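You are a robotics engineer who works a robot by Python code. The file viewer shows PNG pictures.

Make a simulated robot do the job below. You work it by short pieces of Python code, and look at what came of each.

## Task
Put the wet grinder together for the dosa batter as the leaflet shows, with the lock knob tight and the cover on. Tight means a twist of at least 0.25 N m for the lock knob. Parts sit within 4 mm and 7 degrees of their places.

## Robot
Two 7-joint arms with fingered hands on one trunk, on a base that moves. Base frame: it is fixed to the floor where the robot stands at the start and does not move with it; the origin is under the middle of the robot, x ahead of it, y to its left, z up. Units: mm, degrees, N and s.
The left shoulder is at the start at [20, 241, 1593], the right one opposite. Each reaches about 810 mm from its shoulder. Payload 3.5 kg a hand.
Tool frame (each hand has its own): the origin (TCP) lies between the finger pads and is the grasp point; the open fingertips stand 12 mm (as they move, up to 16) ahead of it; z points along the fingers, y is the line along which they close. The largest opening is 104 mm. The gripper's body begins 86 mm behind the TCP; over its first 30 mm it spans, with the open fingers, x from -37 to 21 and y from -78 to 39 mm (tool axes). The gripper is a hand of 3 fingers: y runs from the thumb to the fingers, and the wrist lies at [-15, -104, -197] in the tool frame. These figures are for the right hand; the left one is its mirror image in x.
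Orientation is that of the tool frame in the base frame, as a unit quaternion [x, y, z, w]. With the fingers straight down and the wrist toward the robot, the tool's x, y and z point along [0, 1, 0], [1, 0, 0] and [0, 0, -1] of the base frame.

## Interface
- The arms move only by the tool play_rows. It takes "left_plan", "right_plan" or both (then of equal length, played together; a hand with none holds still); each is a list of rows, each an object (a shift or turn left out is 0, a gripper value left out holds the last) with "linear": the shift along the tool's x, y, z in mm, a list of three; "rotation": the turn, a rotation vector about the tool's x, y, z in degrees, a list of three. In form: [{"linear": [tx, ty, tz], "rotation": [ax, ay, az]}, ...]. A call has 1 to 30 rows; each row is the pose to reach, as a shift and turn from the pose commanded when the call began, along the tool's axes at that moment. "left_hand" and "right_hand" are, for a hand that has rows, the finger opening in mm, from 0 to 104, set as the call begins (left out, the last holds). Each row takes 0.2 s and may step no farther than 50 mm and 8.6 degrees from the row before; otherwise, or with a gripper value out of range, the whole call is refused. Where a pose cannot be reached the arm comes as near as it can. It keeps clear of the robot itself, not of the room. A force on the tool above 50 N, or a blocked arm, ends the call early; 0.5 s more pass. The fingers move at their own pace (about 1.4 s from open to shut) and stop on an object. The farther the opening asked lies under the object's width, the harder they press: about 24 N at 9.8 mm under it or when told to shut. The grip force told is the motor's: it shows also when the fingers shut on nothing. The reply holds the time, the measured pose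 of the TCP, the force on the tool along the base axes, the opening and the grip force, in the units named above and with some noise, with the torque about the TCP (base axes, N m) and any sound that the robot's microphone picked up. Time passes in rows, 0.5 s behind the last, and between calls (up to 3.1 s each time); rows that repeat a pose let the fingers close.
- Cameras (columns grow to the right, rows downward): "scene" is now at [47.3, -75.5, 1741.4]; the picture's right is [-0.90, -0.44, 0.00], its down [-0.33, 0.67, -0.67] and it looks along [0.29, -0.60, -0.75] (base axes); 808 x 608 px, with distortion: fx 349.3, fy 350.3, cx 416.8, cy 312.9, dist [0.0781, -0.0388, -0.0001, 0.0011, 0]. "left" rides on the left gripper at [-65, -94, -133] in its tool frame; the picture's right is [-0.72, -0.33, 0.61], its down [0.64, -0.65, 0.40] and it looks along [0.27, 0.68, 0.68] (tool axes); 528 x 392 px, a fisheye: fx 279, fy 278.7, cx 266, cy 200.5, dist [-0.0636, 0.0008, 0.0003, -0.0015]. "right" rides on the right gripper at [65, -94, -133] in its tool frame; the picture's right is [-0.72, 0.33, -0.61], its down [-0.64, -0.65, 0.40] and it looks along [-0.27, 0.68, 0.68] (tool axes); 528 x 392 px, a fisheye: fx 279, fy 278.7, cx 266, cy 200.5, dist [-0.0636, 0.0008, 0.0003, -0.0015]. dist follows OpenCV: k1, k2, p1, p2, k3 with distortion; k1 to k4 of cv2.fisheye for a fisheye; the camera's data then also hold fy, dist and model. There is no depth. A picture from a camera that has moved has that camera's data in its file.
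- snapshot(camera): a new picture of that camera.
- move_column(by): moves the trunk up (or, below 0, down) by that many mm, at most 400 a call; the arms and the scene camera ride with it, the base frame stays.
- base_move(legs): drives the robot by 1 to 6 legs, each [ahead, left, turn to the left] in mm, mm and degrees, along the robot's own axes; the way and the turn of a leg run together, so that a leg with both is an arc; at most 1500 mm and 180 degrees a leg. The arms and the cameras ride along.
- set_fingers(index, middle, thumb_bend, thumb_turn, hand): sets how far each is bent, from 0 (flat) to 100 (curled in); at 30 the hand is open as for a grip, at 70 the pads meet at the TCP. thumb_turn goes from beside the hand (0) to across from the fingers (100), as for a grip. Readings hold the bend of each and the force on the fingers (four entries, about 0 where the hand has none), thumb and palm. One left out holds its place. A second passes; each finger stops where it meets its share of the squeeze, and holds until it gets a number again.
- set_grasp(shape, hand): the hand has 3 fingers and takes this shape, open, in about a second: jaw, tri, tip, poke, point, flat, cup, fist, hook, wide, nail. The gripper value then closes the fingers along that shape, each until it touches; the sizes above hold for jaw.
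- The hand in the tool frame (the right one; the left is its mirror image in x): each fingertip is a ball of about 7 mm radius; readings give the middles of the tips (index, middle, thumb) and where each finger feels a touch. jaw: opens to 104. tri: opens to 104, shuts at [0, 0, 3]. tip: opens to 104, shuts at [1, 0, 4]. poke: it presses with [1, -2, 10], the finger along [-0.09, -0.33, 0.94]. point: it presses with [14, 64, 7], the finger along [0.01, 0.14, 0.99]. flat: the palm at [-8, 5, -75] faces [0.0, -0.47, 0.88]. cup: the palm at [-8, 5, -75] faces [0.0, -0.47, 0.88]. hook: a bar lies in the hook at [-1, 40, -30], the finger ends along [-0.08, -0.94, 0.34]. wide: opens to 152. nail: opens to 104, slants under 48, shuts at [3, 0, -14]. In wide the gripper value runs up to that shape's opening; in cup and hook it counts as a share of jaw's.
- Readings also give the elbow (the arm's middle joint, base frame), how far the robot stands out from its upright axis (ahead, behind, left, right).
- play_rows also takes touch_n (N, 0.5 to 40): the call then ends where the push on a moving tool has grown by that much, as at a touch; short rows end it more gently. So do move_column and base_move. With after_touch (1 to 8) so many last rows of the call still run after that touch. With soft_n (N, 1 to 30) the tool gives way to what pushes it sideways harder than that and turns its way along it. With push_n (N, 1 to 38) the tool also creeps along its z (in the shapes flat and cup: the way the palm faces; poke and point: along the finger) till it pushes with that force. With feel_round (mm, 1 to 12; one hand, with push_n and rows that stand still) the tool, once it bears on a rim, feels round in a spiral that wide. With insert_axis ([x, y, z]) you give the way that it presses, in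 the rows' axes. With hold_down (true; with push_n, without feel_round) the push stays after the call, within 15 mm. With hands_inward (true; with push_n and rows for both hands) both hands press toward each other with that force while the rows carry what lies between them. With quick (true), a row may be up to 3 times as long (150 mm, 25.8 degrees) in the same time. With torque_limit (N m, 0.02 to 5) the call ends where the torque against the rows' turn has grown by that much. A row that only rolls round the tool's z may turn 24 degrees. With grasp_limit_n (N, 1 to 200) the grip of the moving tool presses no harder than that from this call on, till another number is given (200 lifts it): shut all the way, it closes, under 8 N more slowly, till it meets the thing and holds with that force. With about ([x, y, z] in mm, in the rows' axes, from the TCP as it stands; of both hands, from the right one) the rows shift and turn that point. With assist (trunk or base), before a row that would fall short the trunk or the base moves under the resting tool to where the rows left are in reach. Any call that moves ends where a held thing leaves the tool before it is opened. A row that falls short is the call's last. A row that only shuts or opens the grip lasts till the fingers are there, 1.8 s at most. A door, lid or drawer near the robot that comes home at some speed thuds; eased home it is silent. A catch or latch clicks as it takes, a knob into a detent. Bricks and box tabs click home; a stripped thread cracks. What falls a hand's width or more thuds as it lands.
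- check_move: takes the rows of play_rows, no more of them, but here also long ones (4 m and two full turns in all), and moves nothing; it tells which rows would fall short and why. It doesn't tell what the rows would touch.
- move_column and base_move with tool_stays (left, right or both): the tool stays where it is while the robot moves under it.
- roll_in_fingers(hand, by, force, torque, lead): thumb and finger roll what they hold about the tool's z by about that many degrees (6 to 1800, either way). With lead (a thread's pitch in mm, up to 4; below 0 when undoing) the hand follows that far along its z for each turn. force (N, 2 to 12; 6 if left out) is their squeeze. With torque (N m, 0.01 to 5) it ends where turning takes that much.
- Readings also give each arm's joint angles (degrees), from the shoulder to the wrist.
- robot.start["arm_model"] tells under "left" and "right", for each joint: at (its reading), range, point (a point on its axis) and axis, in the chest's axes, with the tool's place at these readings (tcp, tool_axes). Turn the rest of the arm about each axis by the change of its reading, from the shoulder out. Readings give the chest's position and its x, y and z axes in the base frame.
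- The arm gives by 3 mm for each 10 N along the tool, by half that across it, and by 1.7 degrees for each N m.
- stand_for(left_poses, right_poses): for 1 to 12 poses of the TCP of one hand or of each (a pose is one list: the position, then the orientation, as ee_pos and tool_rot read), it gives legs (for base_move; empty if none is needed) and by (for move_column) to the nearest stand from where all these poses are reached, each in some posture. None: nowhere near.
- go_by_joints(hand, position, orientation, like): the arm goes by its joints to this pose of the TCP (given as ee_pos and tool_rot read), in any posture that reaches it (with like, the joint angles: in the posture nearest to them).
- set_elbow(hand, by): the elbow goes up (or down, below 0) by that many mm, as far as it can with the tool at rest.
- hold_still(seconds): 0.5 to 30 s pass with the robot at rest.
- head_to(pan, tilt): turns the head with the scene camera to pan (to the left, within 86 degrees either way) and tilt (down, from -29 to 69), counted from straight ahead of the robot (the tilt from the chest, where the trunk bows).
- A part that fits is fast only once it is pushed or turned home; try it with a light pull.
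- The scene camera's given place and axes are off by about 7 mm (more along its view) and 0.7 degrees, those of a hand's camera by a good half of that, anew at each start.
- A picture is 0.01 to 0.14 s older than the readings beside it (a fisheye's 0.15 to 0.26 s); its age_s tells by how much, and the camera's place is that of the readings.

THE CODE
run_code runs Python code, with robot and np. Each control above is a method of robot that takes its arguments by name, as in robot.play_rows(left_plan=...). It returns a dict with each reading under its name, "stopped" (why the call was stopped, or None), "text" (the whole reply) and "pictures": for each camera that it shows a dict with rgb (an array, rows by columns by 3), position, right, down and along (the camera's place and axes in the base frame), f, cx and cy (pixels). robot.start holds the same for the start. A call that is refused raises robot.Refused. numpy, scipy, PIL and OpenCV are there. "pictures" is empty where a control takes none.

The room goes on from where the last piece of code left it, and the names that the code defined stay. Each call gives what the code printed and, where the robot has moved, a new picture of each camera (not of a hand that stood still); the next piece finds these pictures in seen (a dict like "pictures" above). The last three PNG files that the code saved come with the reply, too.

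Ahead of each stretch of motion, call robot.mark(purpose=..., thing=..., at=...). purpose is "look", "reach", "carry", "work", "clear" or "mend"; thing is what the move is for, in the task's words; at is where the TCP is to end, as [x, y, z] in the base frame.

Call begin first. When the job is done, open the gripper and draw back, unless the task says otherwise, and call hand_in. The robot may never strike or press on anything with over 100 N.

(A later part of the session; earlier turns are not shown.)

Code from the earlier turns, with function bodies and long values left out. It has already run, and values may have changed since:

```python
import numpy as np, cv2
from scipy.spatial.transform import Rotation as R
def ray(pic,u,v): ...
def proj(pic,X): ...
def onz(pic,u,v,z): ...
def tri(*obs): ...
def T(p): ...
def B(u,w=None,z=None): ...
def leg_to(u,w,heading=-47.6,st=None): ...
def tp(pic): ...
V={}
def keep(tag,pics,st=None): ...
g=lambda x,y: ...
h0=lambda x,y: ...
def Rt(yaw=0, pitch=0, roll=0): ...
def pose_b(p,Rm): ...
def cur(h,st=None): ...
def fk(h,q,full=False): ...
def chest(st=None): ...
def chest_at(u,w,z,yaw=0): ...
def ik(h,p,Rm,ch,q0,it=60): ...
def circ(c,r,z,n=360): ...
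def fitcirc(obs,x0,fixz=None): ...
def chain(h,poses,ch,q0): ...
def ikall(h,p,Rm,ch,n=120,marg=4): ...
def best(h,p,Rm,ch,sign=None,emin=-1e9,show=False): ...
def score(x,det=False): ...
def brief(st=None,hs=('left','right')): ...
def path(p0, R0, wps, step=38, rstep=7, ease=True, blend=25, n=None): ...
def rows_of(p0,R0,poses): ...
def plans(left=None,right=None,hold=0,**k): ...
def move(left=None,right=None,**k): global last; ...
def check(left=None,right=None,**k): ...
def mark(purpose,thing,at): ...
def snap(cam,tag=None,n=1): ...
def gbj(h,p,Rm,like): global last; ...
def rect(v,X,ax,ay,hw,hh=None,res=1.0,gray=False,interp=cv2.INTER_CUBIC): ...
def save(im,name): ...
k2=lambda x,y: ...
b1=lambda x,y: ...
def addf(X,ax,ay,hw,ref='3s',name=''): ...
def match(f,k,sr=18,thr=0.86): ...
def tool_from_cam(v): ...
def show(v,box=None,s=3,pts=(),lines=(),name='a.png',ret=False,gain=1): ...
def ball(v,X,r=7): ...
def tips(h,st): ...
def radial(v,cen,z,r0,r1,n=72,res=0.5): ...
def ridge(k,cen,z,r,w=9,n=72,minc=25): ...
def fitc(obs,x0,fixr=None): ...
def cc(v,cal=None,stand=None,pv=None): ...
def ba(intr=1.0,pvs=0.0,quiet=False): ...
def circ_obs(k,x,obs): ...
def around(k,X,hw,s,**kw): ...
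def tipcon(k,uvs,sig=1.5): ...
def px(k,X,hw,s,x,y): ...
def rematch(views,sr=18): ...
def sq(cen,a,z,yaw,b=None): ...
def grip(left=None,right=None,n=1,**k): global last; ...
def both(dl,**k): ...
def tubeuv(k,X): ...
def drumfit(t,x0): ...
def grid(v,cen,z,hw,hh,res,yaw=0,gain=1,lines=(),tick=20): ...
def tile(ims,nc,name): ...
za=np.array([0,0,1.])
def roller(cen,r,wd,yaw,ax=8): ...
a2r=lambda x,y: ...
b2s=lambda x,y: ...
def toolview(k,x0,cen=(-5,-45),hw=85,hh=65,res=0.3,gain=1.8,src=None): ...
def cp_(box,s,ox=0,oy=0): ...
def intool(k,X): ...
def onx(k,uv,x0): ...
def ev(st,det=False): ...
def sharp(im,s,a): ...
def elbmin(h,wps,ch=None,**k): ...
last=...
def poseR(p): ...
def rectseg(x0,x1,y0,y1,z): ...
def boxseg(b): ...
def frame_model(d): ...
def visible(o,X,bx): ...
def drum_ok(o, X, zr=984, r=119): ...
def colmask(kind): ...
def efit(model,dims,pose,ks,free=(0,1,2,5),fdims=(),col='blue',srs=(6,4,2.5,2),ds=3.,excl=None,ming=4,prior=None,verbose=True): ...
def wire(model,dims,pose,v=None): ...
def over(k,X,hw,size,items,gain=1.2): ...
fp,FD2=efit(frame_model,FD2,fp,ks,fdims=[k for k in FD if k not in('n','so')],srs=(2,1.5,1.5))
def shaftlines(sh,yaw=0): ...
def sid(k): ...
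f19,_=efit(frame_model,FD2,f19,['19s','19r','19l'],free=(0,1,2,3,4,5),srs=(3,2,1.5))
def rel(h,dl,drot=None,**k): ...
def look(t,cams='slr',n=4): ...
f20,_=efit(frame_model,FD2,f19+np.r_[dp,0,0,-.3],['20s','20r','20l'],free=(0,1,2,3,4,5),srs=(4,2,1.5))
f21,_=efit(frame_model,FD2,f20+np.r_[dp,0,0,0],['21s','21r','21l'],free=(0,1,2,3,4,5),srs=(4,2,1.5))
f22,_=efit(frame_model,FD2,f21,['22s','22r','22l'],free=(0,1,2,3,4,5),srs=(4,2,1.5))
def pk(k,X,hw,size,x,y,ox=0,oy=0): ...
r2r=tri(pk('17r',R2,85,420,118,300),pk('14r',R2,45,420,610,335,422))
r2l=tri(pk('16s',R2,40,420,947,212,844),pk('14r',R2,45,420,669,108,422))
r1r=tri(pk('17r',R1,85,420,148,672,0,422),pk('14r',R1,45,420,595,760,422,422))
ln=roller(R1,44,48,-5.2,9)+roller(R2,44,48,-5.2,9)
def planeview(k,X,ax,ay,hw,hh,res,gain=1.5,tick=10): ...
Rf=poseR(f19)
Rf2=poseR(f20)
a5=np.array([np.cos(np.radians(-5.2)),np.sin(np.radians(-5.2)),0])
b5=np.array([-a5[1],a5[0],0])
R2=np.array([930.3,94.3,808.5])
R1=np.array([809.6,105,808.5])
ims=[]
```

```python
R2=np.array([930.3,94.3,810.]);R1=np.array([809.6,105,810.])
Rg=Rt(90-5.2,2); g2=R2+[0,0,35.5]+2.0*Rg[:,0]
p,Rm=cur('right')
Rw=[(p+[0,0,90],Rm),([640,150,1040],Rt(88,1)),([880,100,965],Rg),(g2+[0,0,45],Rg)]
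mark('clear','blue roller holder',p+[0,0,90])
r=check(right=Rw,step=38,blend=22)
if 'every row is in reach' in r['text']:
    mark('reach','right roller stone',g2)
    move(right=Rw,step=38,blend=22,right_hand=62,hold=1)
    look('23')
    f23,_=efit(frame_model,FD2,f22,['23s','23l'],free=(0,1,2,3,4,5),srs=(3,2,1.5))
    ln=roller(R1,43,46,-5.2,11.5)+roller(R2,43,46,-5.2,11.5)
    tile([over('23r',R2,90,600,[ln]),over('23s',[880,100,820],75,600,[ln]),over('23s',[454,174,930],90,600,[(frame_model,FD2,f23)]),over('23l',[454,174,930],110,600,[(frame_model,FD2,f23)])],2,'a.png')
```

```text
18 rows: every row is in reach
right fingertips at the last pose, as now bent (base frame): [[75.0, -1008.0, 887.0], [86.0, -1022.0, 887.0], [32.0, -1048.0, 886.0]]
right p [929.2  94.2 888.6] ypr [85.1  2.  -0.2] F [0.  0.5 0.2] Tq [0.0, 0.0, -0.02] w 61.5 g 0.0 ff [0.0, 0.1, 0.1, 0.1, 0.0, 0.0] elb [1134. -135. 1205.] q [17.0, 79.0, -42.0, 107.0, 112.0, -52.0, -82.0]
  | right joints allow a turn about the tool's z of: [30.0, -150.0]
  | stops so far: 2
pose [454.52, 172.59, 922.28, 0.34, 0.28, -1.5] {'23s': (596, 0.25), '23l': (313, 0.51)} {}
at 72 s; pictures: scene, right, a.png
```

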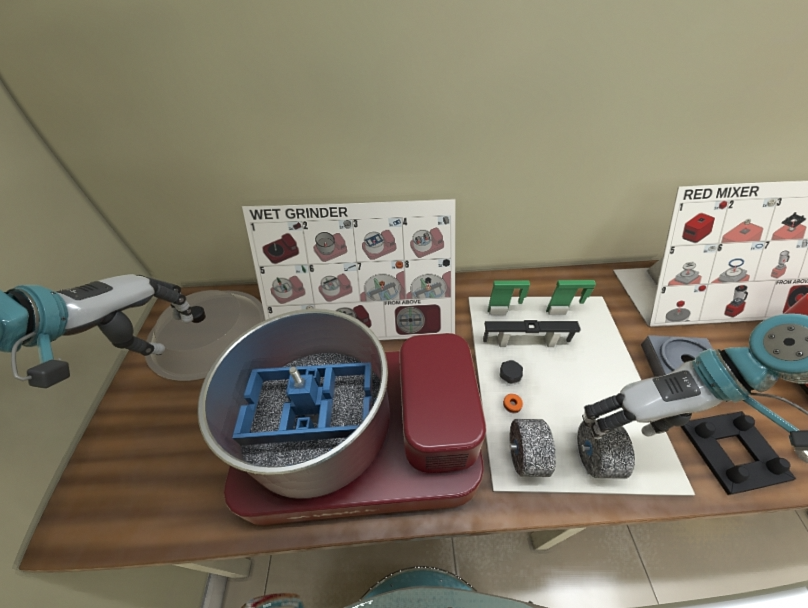

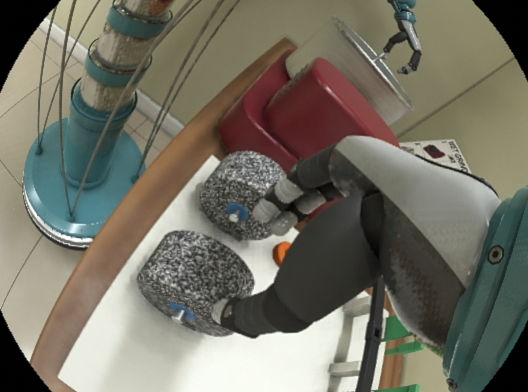

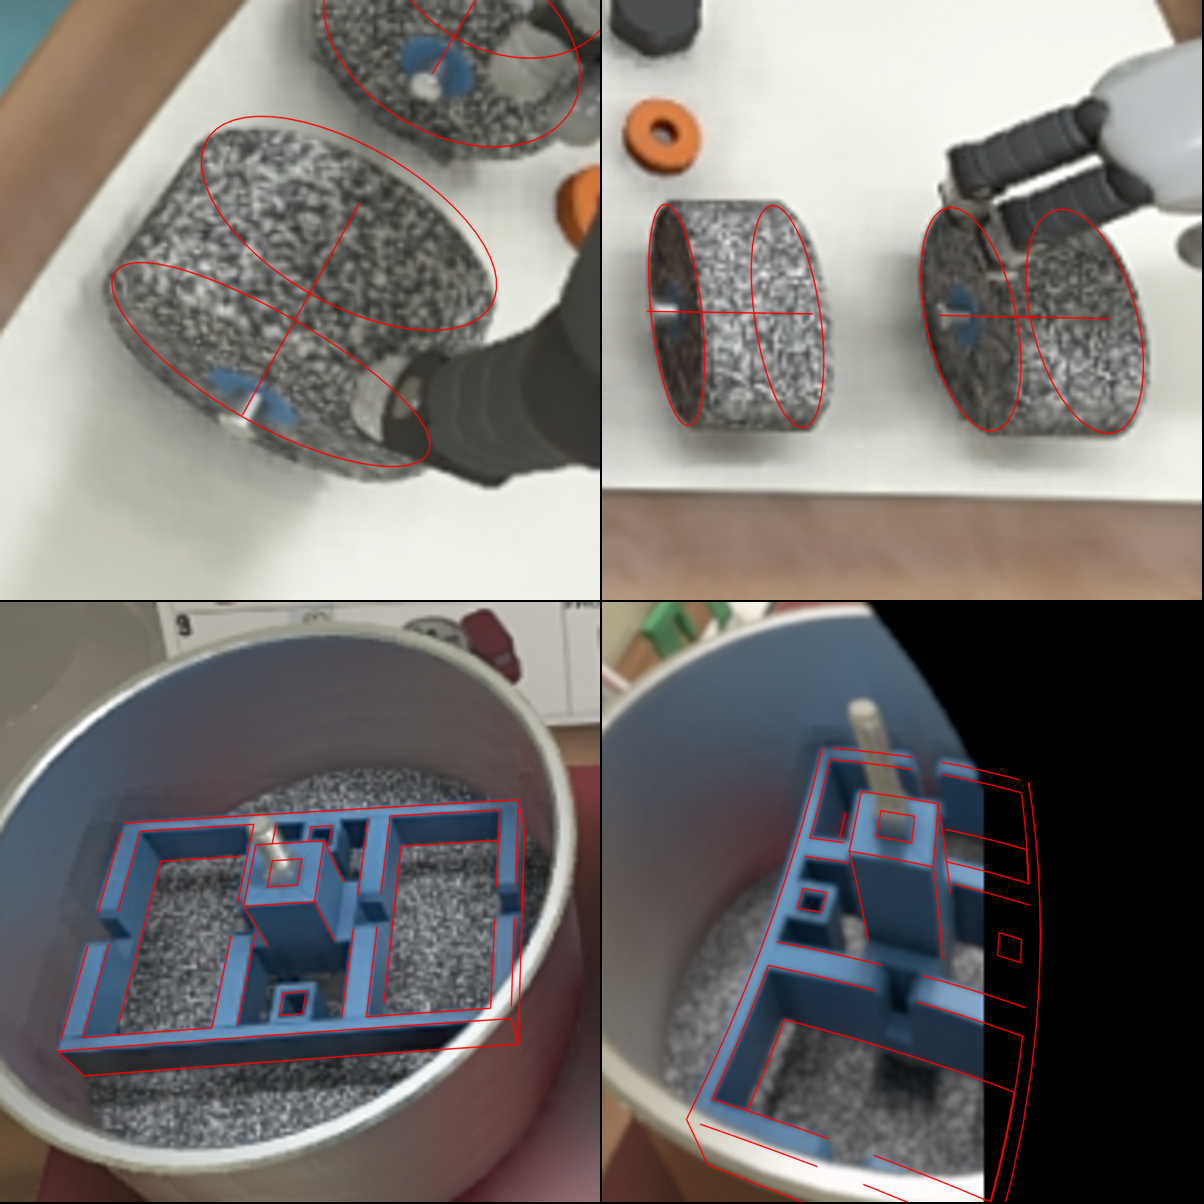

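```python
g2=R2+[1.3,0,35.5]+2.0*Rg[:,0]
move(right=[(g2,Rg)],step=15)
grip(right=0); print(last['right_fingertips'])
look('24','sr')
ln=roller(R2+[1,0,0],44,48,-5.2,10.5)
tile([over('24r',R2,100,600,[ln]),over('24s',R2,60,600,[ln])],2,'a.png')
```

```text
right p [932.6  92.3 847. ] ypr [84.6  2.  -0.2] F [-0.   0.4 -0.2] Tq [-0.0, 0.01, 0.02] w 61.5 g 0.1 ff [0.1, 0.0, 0.0, 0.0, 0.1, 0.1] elb [1125. -132. 1182.] q [18.0, 74.0, -47.0, 101.0, 111.0, -49.0, -86.0]
  | right joints allow a turn about the tool's z of: [30.0, -150.0]
  | stops so far: 2
right p [932.6  92.  847.1] ypr [84.6  1.9  0. ] F [-0.3 -0.2 -0.3] Tq [-0.02, -0.04, 0.03] w 41.3 g 24.0 ff [16.1, 8.6, 0.0, 0.1, 24.0, 0.0] elb [1122. -130. 1182.] q [18.0, 74.0, -47.0, 101.0, 111.0, -49.0, -86.0]
  | left_mean force: [-0.01, 0.16, 0.05]
  | right_mean force: [0.13, 0.22, -0.13]
  | right_touch: [[5.5, 24.6, 4.2], [-11.3, 24.1, 4.6], [0.0, -24.7, 3.4]]
  | right joints allow a turn about the tool's z of: [30.0, -150.0]
  | stops so far: 2
[[5.9, 27.9, 4.1], [-11.0, 29.2, 4.3], [0.0, -30.6, 3.2]]
at 75 s; pictures: scene, right, a.png
```

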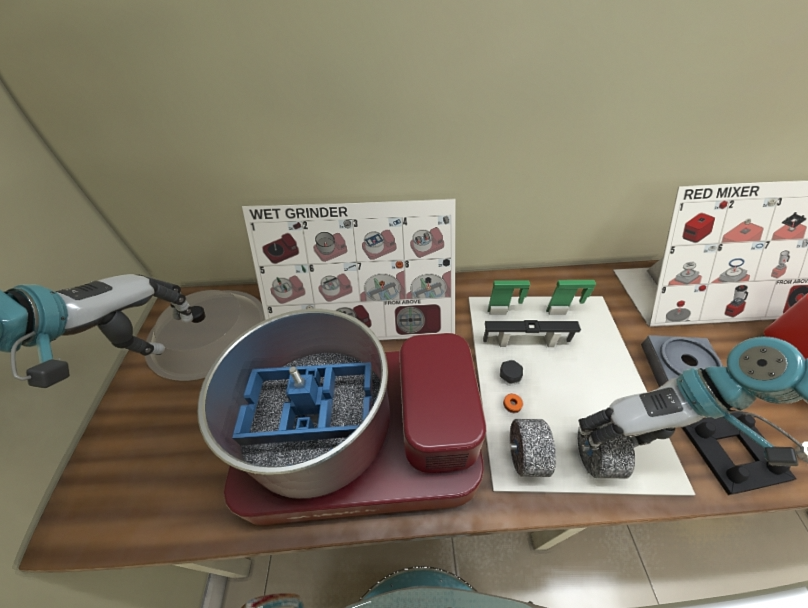

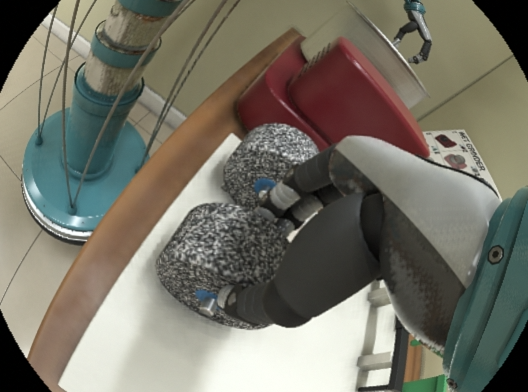

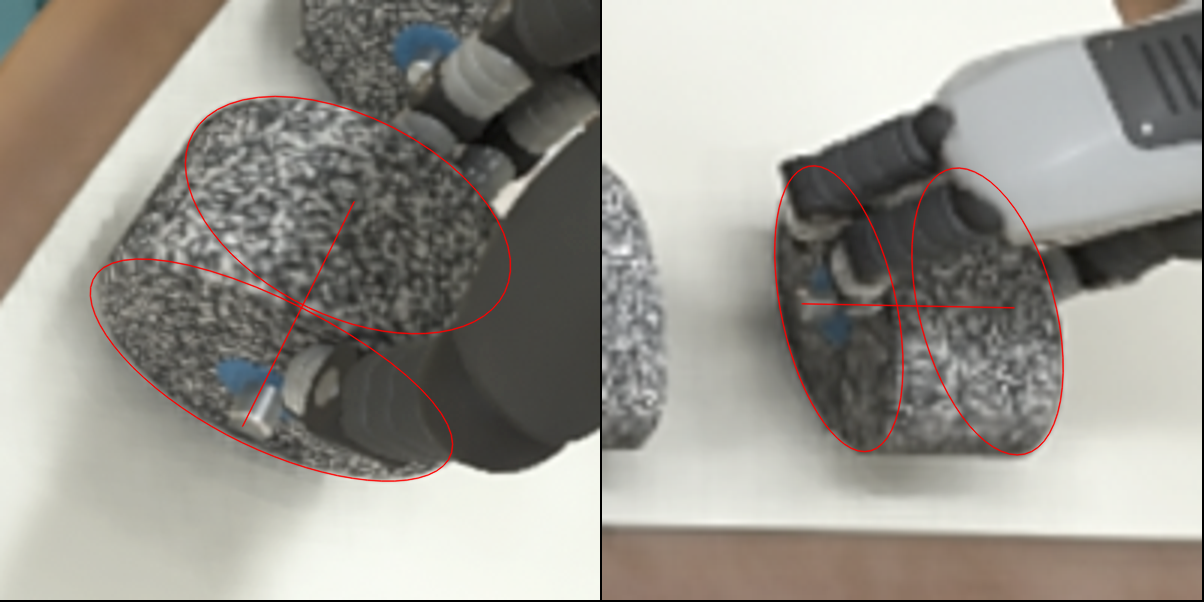

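```python
p,Rm=cur('right'); FP=np.array([454.5,173.2,922.3,0,0,-1.4]); fa=poseR(FP)[:,0]; fb=poseR(FP)[:,1]
Rp=Rt(90+FP[5],2); bay=FP[:3]+fa*60.2
t=bay+2.0*Rp[:,0]
Rw=[(p+[0,0,70],Rm),([800,115,1045],Rt(86,2)),([660,145,1092],Rt(87.5,2)),([t[0]+5,t[1],1090],Rp),([t[0],t[1],1060],Rp),([t[0],t[1],1025],Rp)]
r=check(right=Rw,step=30,blend=20)
if 'every row is in reach' in r['text']:
    mark('carry','right roller stone',[t[0],t[1],943])
    move(right=Rw,step=30,blend=20,hold=1)
    look('25')
    p,Rm=tool_from_cam(V['25r']); p0,R0=tool_from_cam(V['24r']); cin=R0.T@(R2+[1.5,0,0]-p0); cen=p+Rm@cin; print(p,cin,cen,bay)
    ln=roller(cen,44,50,FP[5],9.5)
    tile([over('25r',cen,120,600,[ln,(frame_model,FD2,FP)]),over('25s',cen-[20,0,20],80,600,[ln,(frame_model,FD2,FP)]),over('25l',cen,80,600,[ln,(frame_model,FD2,FP)])],2,'a.png')
```

```text
22 rows: every row is in reach
right fingertips at the last pose, as now bent (base frame): [[430.0, -783.0, 1022.0], [442.0, -795.0, 1022.0], [391.0, -825.0, 1021.0]]
right p [ 514.5  171.  1024.7] ypr [88.7  1.9  0.2] F [ 0.6 -0.5 -9.2] Tq [-0.01, 0.01, -0.02] w 39.8 g 24.0 ff [14.8, 8.1, 0.2, 0.0, 23.2, 0.0] elb [ 874.   89. 1131.] q [63.0, 12.0, -64.0, 99.0, 70.0, -73.0, -14.0]
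  | right_touch: [[6.0, 23.4, 4.1], [-11.0, 24.0, 4.3], [-0.1, -25.5, 2.9]]
  | right joints allow a turn about the tool's z of: [90.0, -110.0]
  | stops so far: 2
[ 513.9  171.  1025. ] [ 0.3 -2.1 36.3] [514.8 170.6 988.7] [514.7 171.7 922.3]
at 80 s; pictures: scene, right, a.png
```

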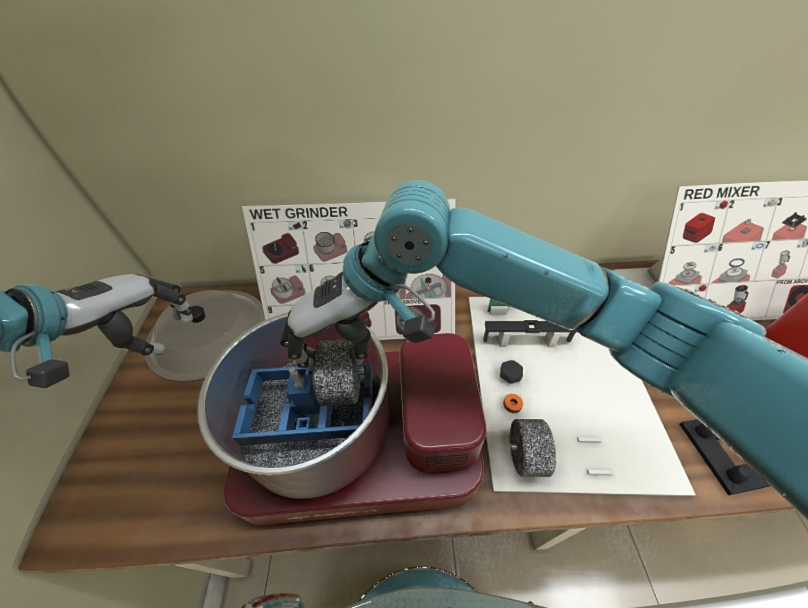

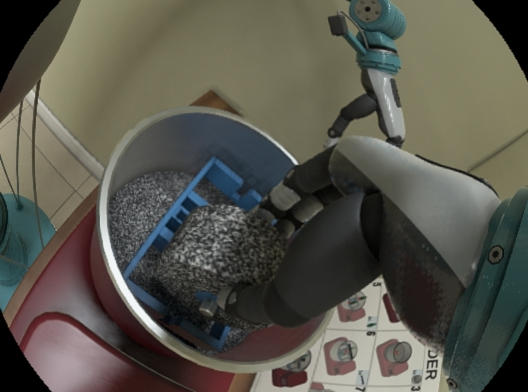

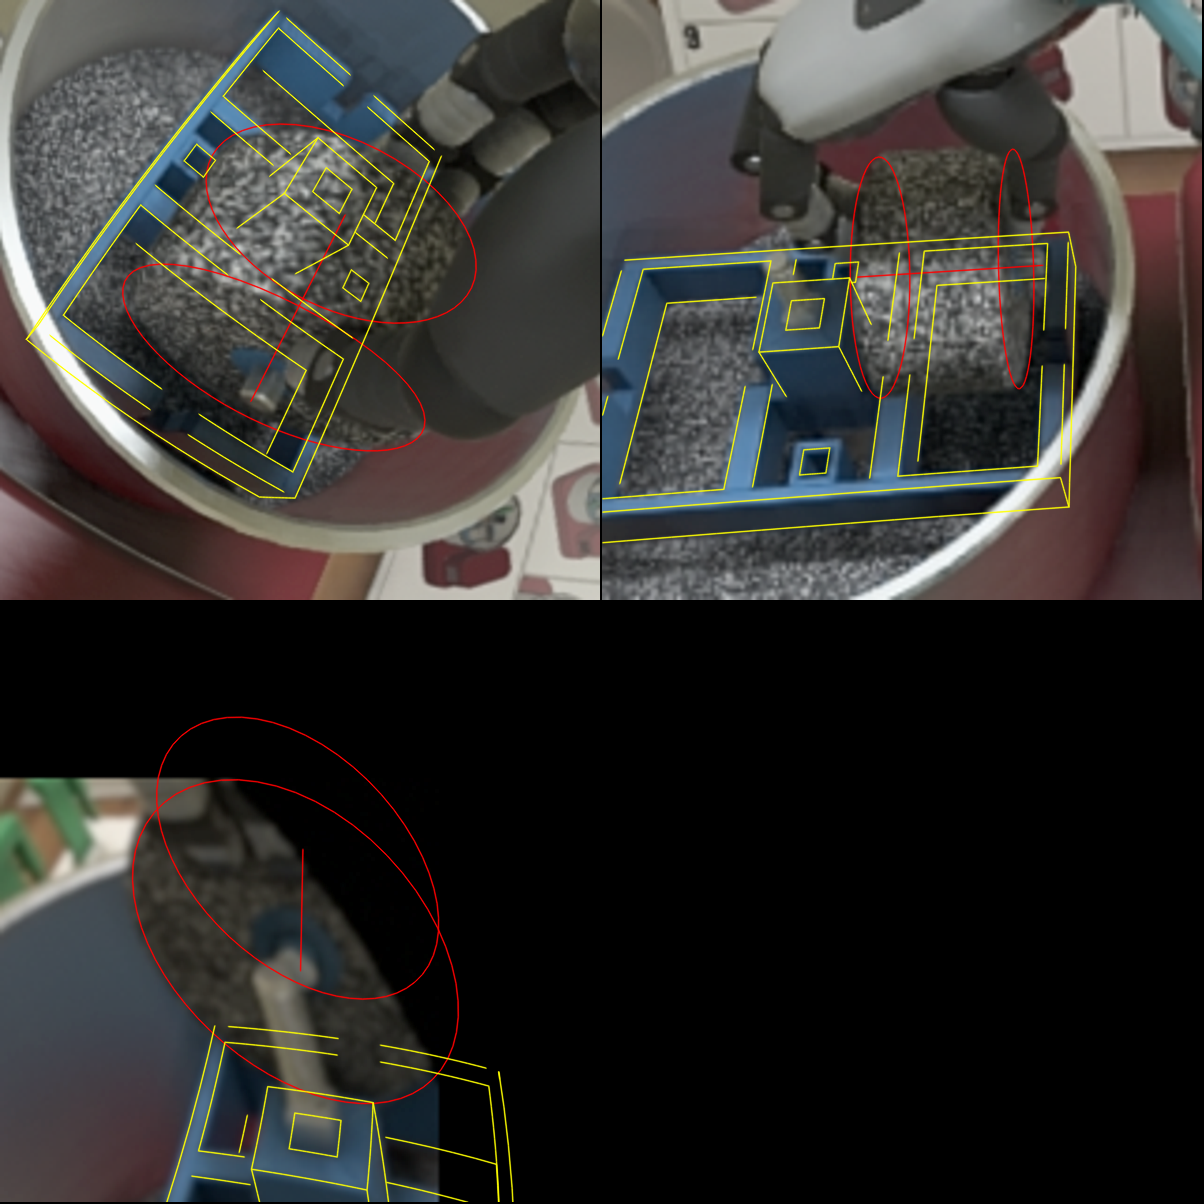

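```python
rel('right',[[0.3,-0.4,-8],[0.3,-0.4,-90]],step=5,blend=1,touch_n=5)
print([l for l in last['text'].split('\n') if 'touch' in l])
look('26')
p,Rm=tool_from_cam(V['26r']); cen=p+Rm@cin+[0,1.5,0]; print(p,cen)
ln=roller(cen,44,50,FP[5],9.5)
tile([over('26r',cen,120,600,[ln],1.6),over('26s',cen-[20,0,-20],80,600,[ln],1.6),over('26l',cen,80,600,[ln],1.6)],2,'a.png')
```

```text
STOPPED: stopped in row 16 (right hand): the force on the tool changed by as much as was asked; the commanded pose now lies on the row's line, as far along as the tool got
right p [516.3 170.7 961.9] ypr [88.7  2.2  0.1] F [ 1.4  0.3 -7.6] Tq [0.01, 0.07, -0.04] w 38.8 g 24.0 ff [15.0, 9.7, 0.0, 0.0, 23.3, 0.0] elb [ 876.   75. 1103.] q [57.0, 13.0, -67.0, 96.0, 66.0, -67.0, -19.0]
  | right_touch: [[6.1, 24.3, 3.4], [-10.1, 24.0, 5.1], [1.1, -26.3, 3.2]]
  | right joints allow a turn about the tool's z of: [100.0, -100.0]
  | stops so far: 2
  | stopped in row 16 (right hand): the force on the tool changed by as much as was asked; the commanded pose now lies on the row's line, as far along as the tool got
['right_touch: [[6.1, 24.3, 3.4], [-10.1, 24.0, 5.1], [1.1, -26.3, 3.2]]']
[513.8 171.4 962.5] [514.5 172.5 926.1]
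at 83 s; pictures: scene, right, a.png
```

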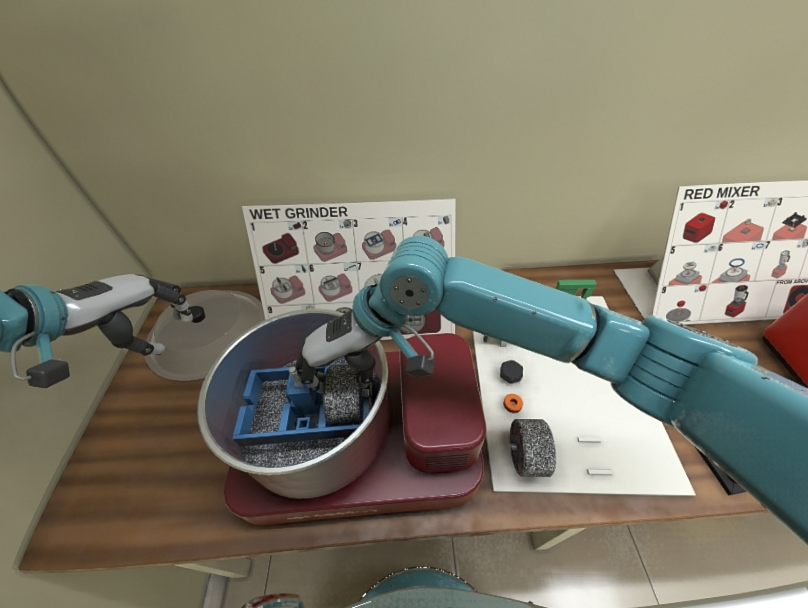

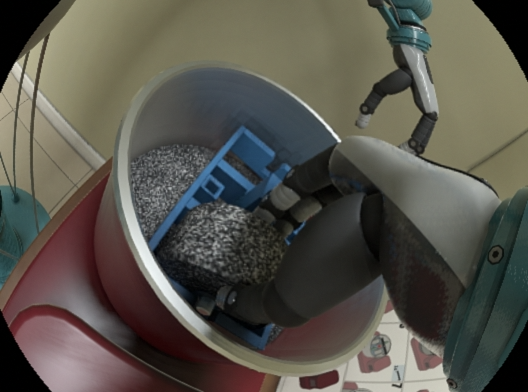

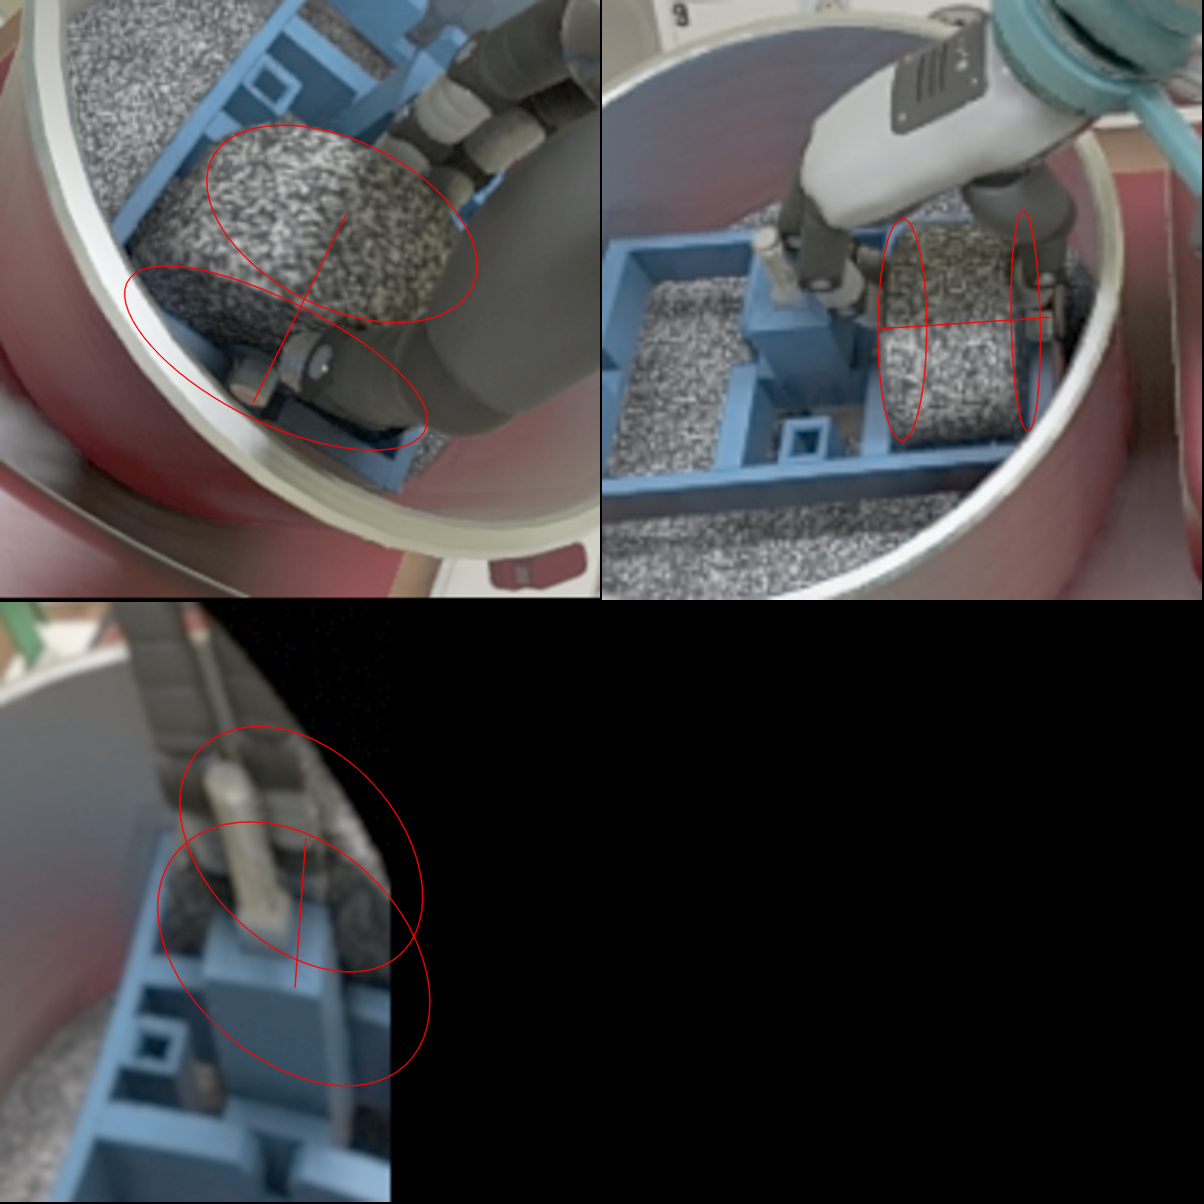

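```python
look('26',n=10)
f26,_=efit(frame_model,FD2,FP,['26s','26r','26l'],free=(0,1,2,5),srs=(3,2,1.5))
for k in('26s','26r','26l'): efit(frame_model,FD2,f26,[k],free=(0,1),srs=(3,2,1.5))
def notch(P_,xs):
    Rm=poseR(P_); return [np.array([[x,-8.5,0],[x,-5.5,-3],[x,-5.5,-23],[x,5.5,-23],[x,5.5,-3],[x,8.5,0]])@Rm.T+P_[:3] for x in xs]
X=f26[:3]+fa*90
tile([over('26r',X,35,600,[],2.0),over('26r',X,35,600,[notch(f26,(86.5,95.5))],2.0),over('26s',X-fa*35,45,600,[],2.0),over('26s',X-fa*35,45,600,[notch(f26,(22,32.8,86.5,95.5))],2.0)],2,'a.png')
```

```text
pose [454.35, 173.05, 922.67, 0.0, 0.0, -0.91] {'26s': (380, 0.52), '26r': (311, 0.41), '26l': (280, 0.45)} {}
pose [454.3, 171.75, 922.67, 0.0, 0.0, -0.91] {'26s': (384, 0.28)} {}
pose [454.28, 173.3, 922.67, 0.0, 0.0, -0.91] {'26r': (309, 0.39)} {}
pose [454.56, 173.14, 922.67, 0.0, 0.0, -0.91] {'26l': (278, 0.44)} {}
at 83 s; pictures: a.png
```

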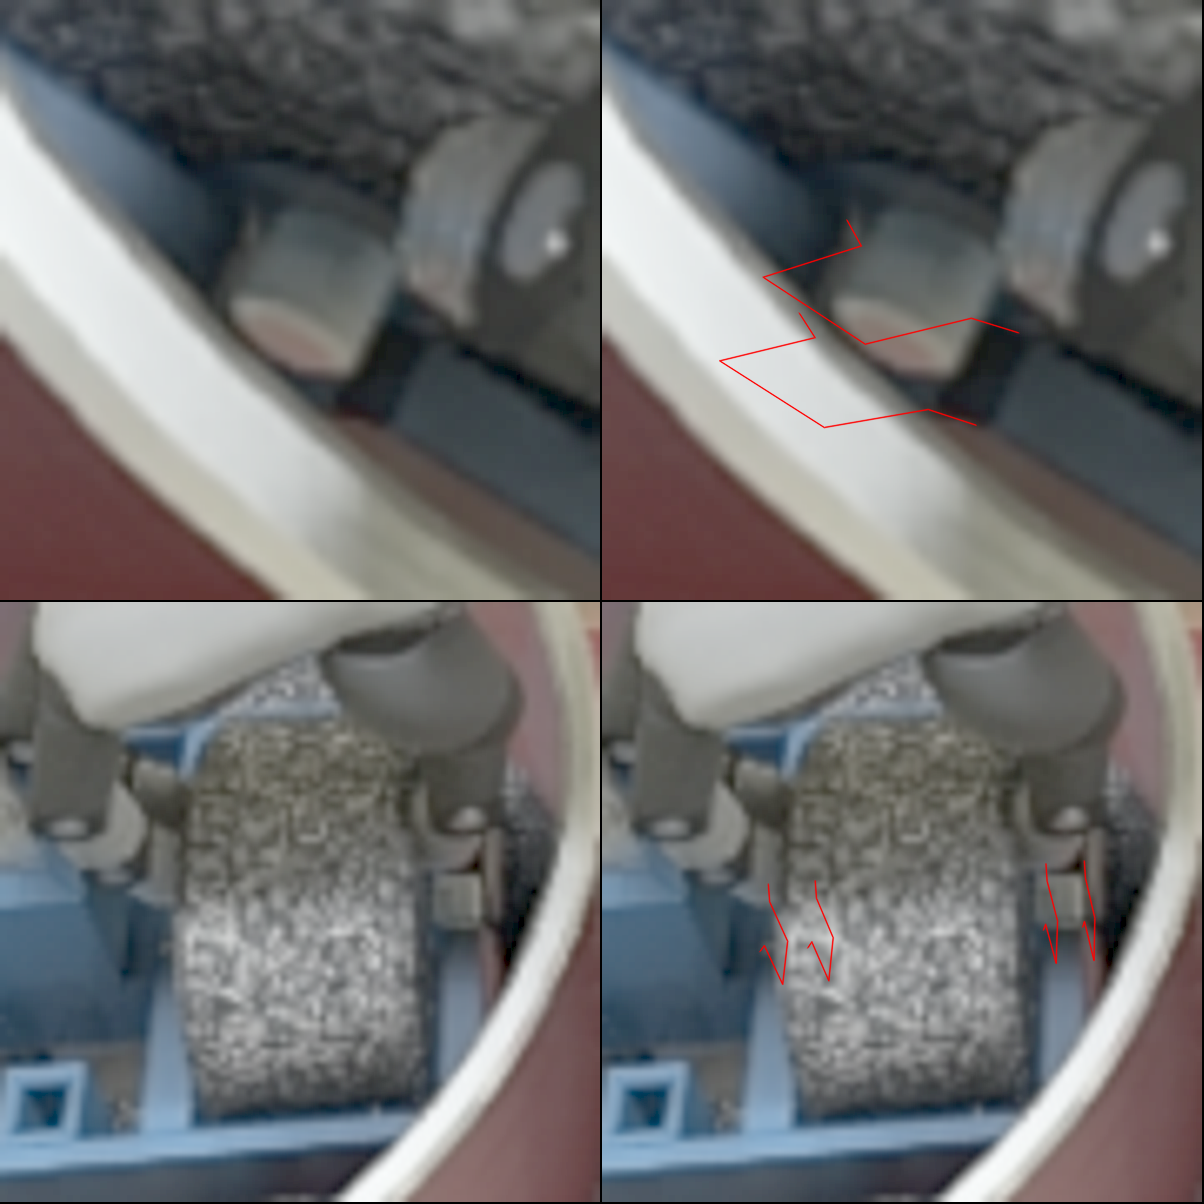

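```python
rel('right',[[0.3,0.9,-1.5],[0.3,0.9,-26]],step=2,blend=.5,touch_n=11,soft_n=2)
look('27')
p,Rm=tool_from_cam(V['27r']); cen=p+Rm@cin+[0,1.5,0]; print(p,cen)
ln=roller(cen,44,50,FP[5],9.5)
tile([over('27r',cen,120,600,[ln],1.6),over('27s',cen-[20,0,-20],70,600,[ln],1.6)],2,'a.png')
```

```text
STOPPED: stopped in row 6 (right hand): the force on the tool changed by as much as was asked; the commanded pose now lies on the row's line, as far along as the tool got
right p [513.9 171.1 959.4] ypr [88.5  3.5 -0.2] F [ 0.8  0.  -8. ] Tq [0.01, 0.01, 0.03] w 38.9 g 23.4 ff [14.7, 10.1, 0.0, 0.1, 24.1, 0.0] elb [ 880.   70. 1102.] q [56.0, 13.0, -67.0, 96.0, 66.0, -65.0, -20.0]
  | right_touch: [[5.8, 23.6, 4.0], [-9.4, 24.0, 4.3], [0.1, -26.2, 2.0]]
  | right joints allow a turn about the tool's z of: [100.0, -100.0]
  | stops so far: 2
  | stopped in row 6 (right hand): the force on the tool changed by as much as was asked; the commanded pose now lies on the row's line, as far along as the tool got
[513.8 172.5 960.2] [513.8 173.9 923.8]
at 85 s; pictures: scene, a.png
```

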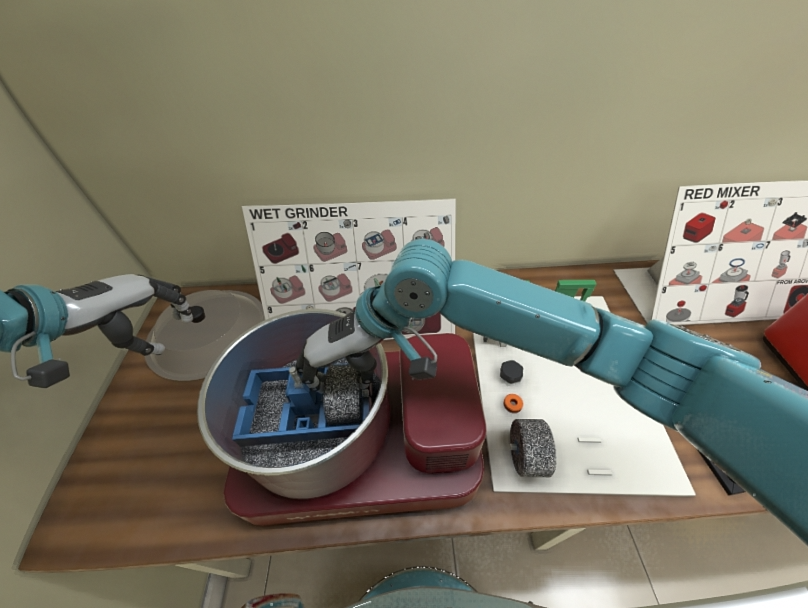

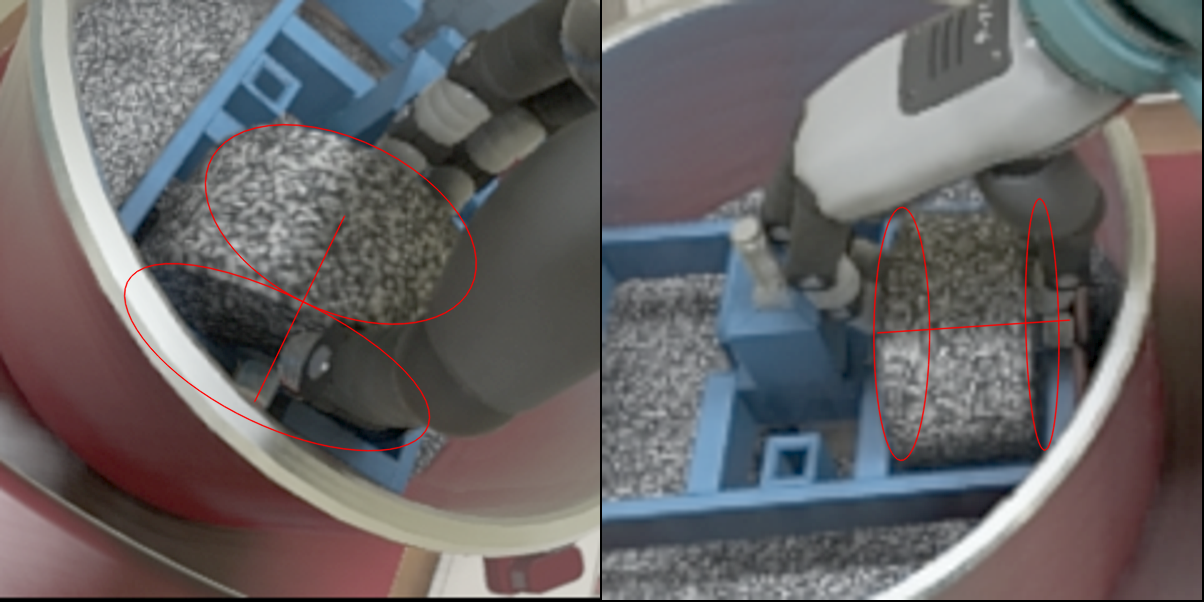

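```python
look('27',n=10)
X=np.array([475,172,975.])
tile([over('27s',X,32,640,[],2.0),over('27r',X,55,640,[],2.0),over('27l',X,50,640,[],2.0),over('25s',X+[0,0,60],36,640,[],2.0)],2,'a.png')
print(last['right_fingertips'],last['right_bend'])
```

```text
[[5.9, 27.9, 4.1], [-10.0, 28.4, 4.6], [1.1, -30.8, 2.8]] [54.0, 54.0, 55.0, 100.0]
at 85 s; pictures: a.png
```

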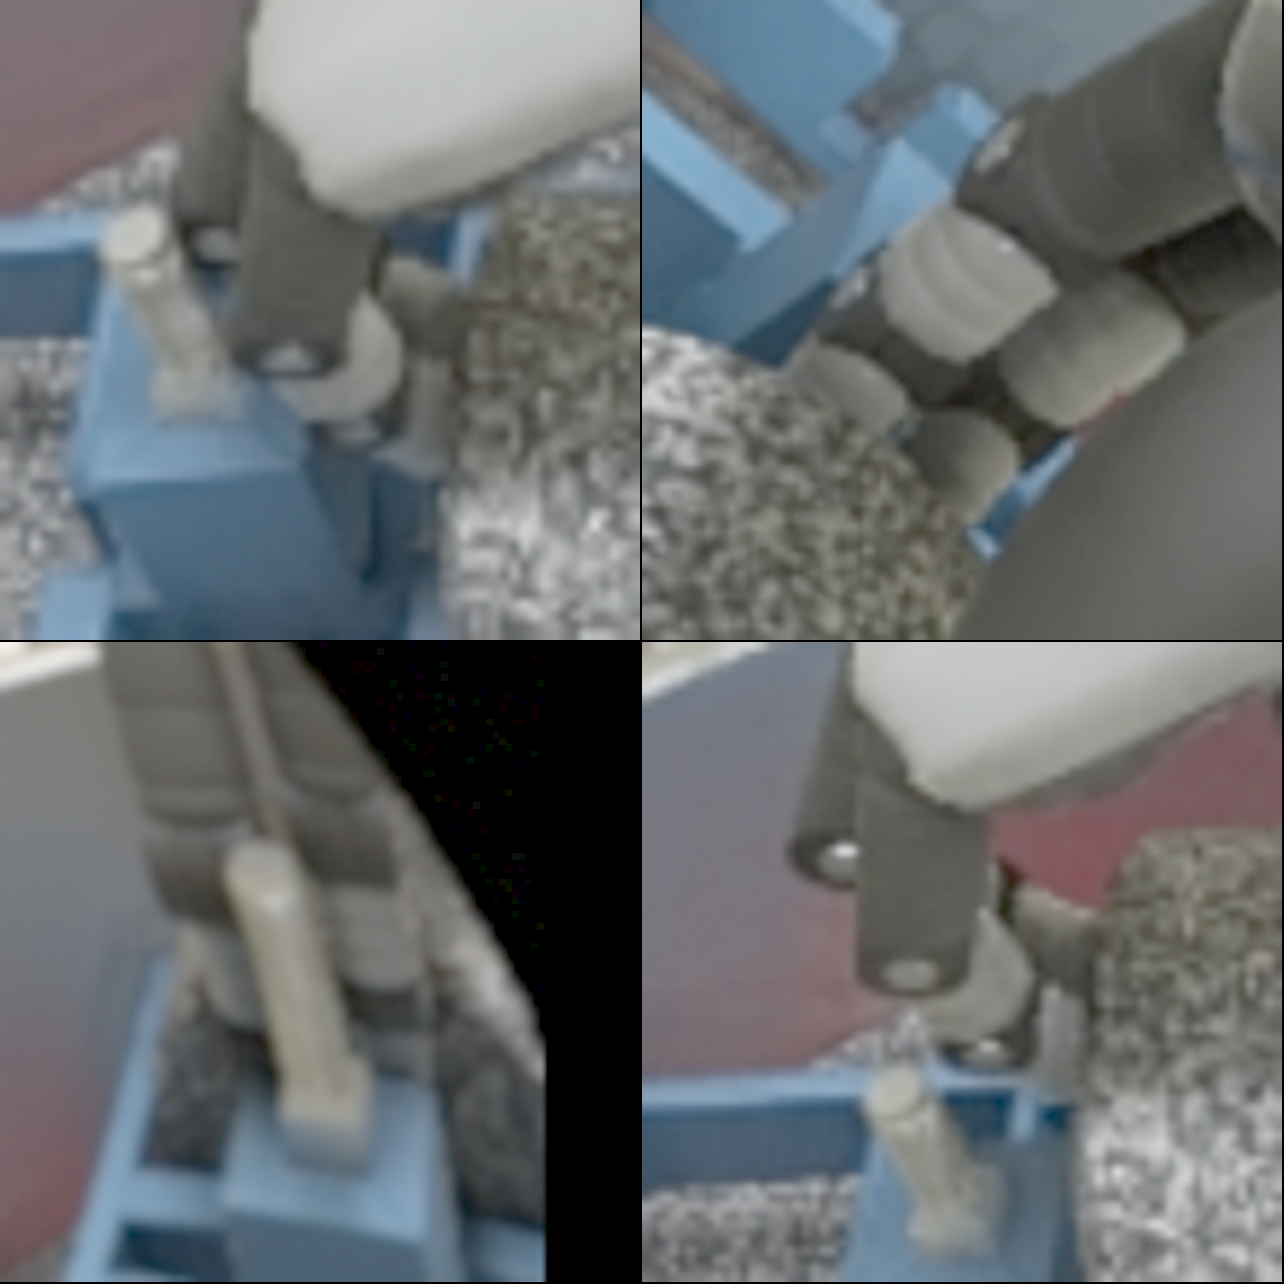

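```python
pip=tri(pk('27s',X,32,640,289,358),pk('27r',X,55,640,997,147,642));dip=tri(pk('27s',X,32,640,355,428),pk('27r',X,55,640,851,283,642))
print(pip,intool('27r',pip[0]),dip,intool('27r',dip[0]))
f27,_=efit(frame_model,FD2,f26,['27s','27r','27l'],free=(0,1,2,3,4,5),srs=(3,2,1.5))
Xc=f27[:3]+fa*60
tile([grid('27s',Xc[:2],923,60,60,0.19,f27[5],1.8,tick=10),grid('26s',Xc[:2],926,60,60,0.19,f27[5],1.8,tick=10),grid('27r',Xc[:2],923,60,60,0.19,f27[5],1.8,tick=10),grid('23s',Xc[:2],922.5,60,60,0.19,f27[5],1.8,tick=10)],2,'a.png')
```

```text
(array([475.8, 156. , 995.6]), [0.3, 0.3]) [ 17.1  39.7 -33.1] (array([478.7, 157.9, 971.2]), [0.1, 0.1]) [15.3 35.4 -8.9]
pose [454.18, 173.82, 922.47, -0.21, 0.17, -0.43] {'27s': (341, 0.44), '27r': (277, 0.31), '27l': (278, 0.4)} {}
at 85 s; pictures: a.png
```

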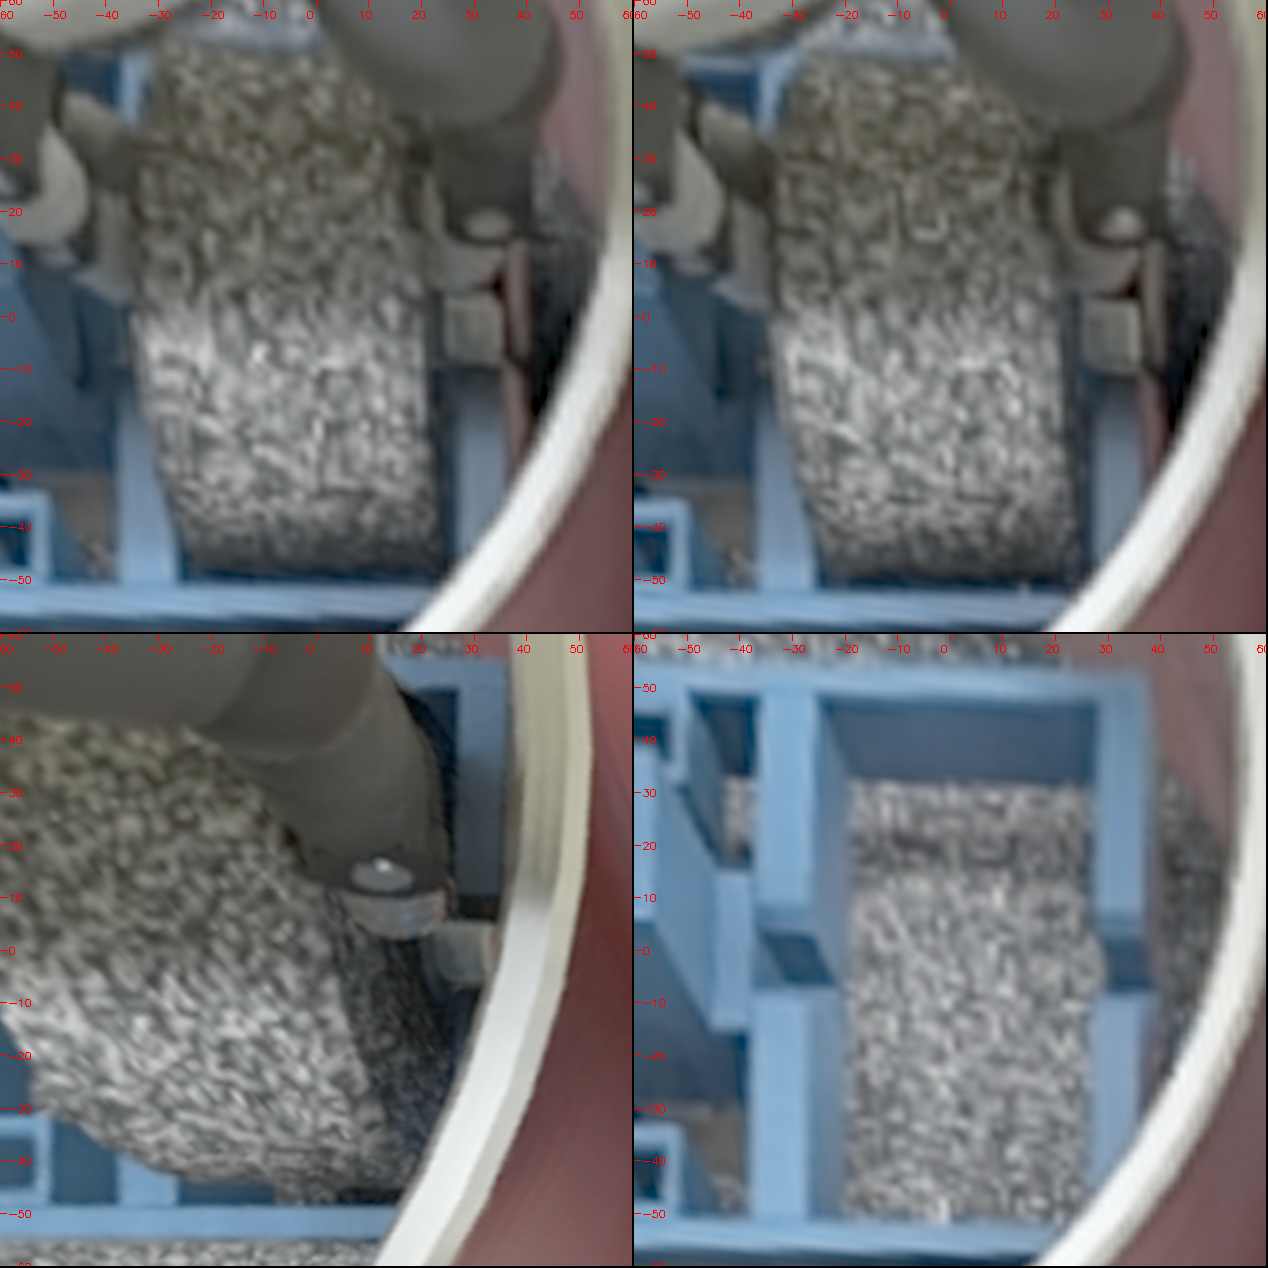

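```python
p,Rm=cur('right'); Rn=R.from_euler('z',2.3,degrees=True).as_matrix()@Rm
move(right=[(p+[0.3,-1.5,0],Rn),(p+[0.3,-1.5,-24],Rn)],step=2,rstep=1.2,blend=.5,touch_n=11)
look('28')
p,Rm=tool_from_cam(V['28r']); cen=p+Rm@cin+[0,1.5,0]; print(p,cen,last['right_fingertips'])
f28,_=efit(frame_model,FD2,f26,['28s','28r','28l'],free=(0,1,2,5),srs=(3,2,1.5))
tile([over('28r',cen,120,600,[],1.6),grid('28s',Xc[:2],cen[2],60,60,0.2,f28[5],1.8,tick=10)],2,'a.png')
```

```text
STOPPED: stopped in row 8 (right hand): the force on the tool changed by as much as was asked; the commanded pose now lies on the row's line, as far along as the tool got
right p [514.3 170.9 958.9] ypr [90.5  3.9 -0.3] F [ 1.6  1.9 -6.6] Tq [-0.02, 0.13, -0.1] w 38.7 g 24.3 ff [14.9, 12.6, 0.0, 0.1, 23.9, 0.0] elb [ 880.   70. 1102.] q [56.0, 13.0, -67.0, 95.0, 68.0, -65.0, -22.0]
  | right_touch: [[5.5, 23.3, 3.9], [-10.9, 23.9, 4.5], [1.0, -25.7, 3.4]]
  | right joints allow a turn about the tool's z of: [110.0, -100.0]
  | stops so far: 2
  | stopped in row 8 (right hand): the force on the tool changed by as much as was asked; the commanded pose now lies on the row's line, as far along as the tool got
[514.1 172.6 960.9] [513.8 174.  924.6] [[5.9, 27.9, 4.1], [-11.0, 28.7, 3.9], [1.1, -30.8, 2.8]]
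pose [454.16, 173.49, 922.88, 0.0, 0.0, -0.42] {'28s': (362, 0.47), '28r': (287, 0.43), '28l': (279, 0.4)} {}
at 87 s; pictures: scene, a.png
```

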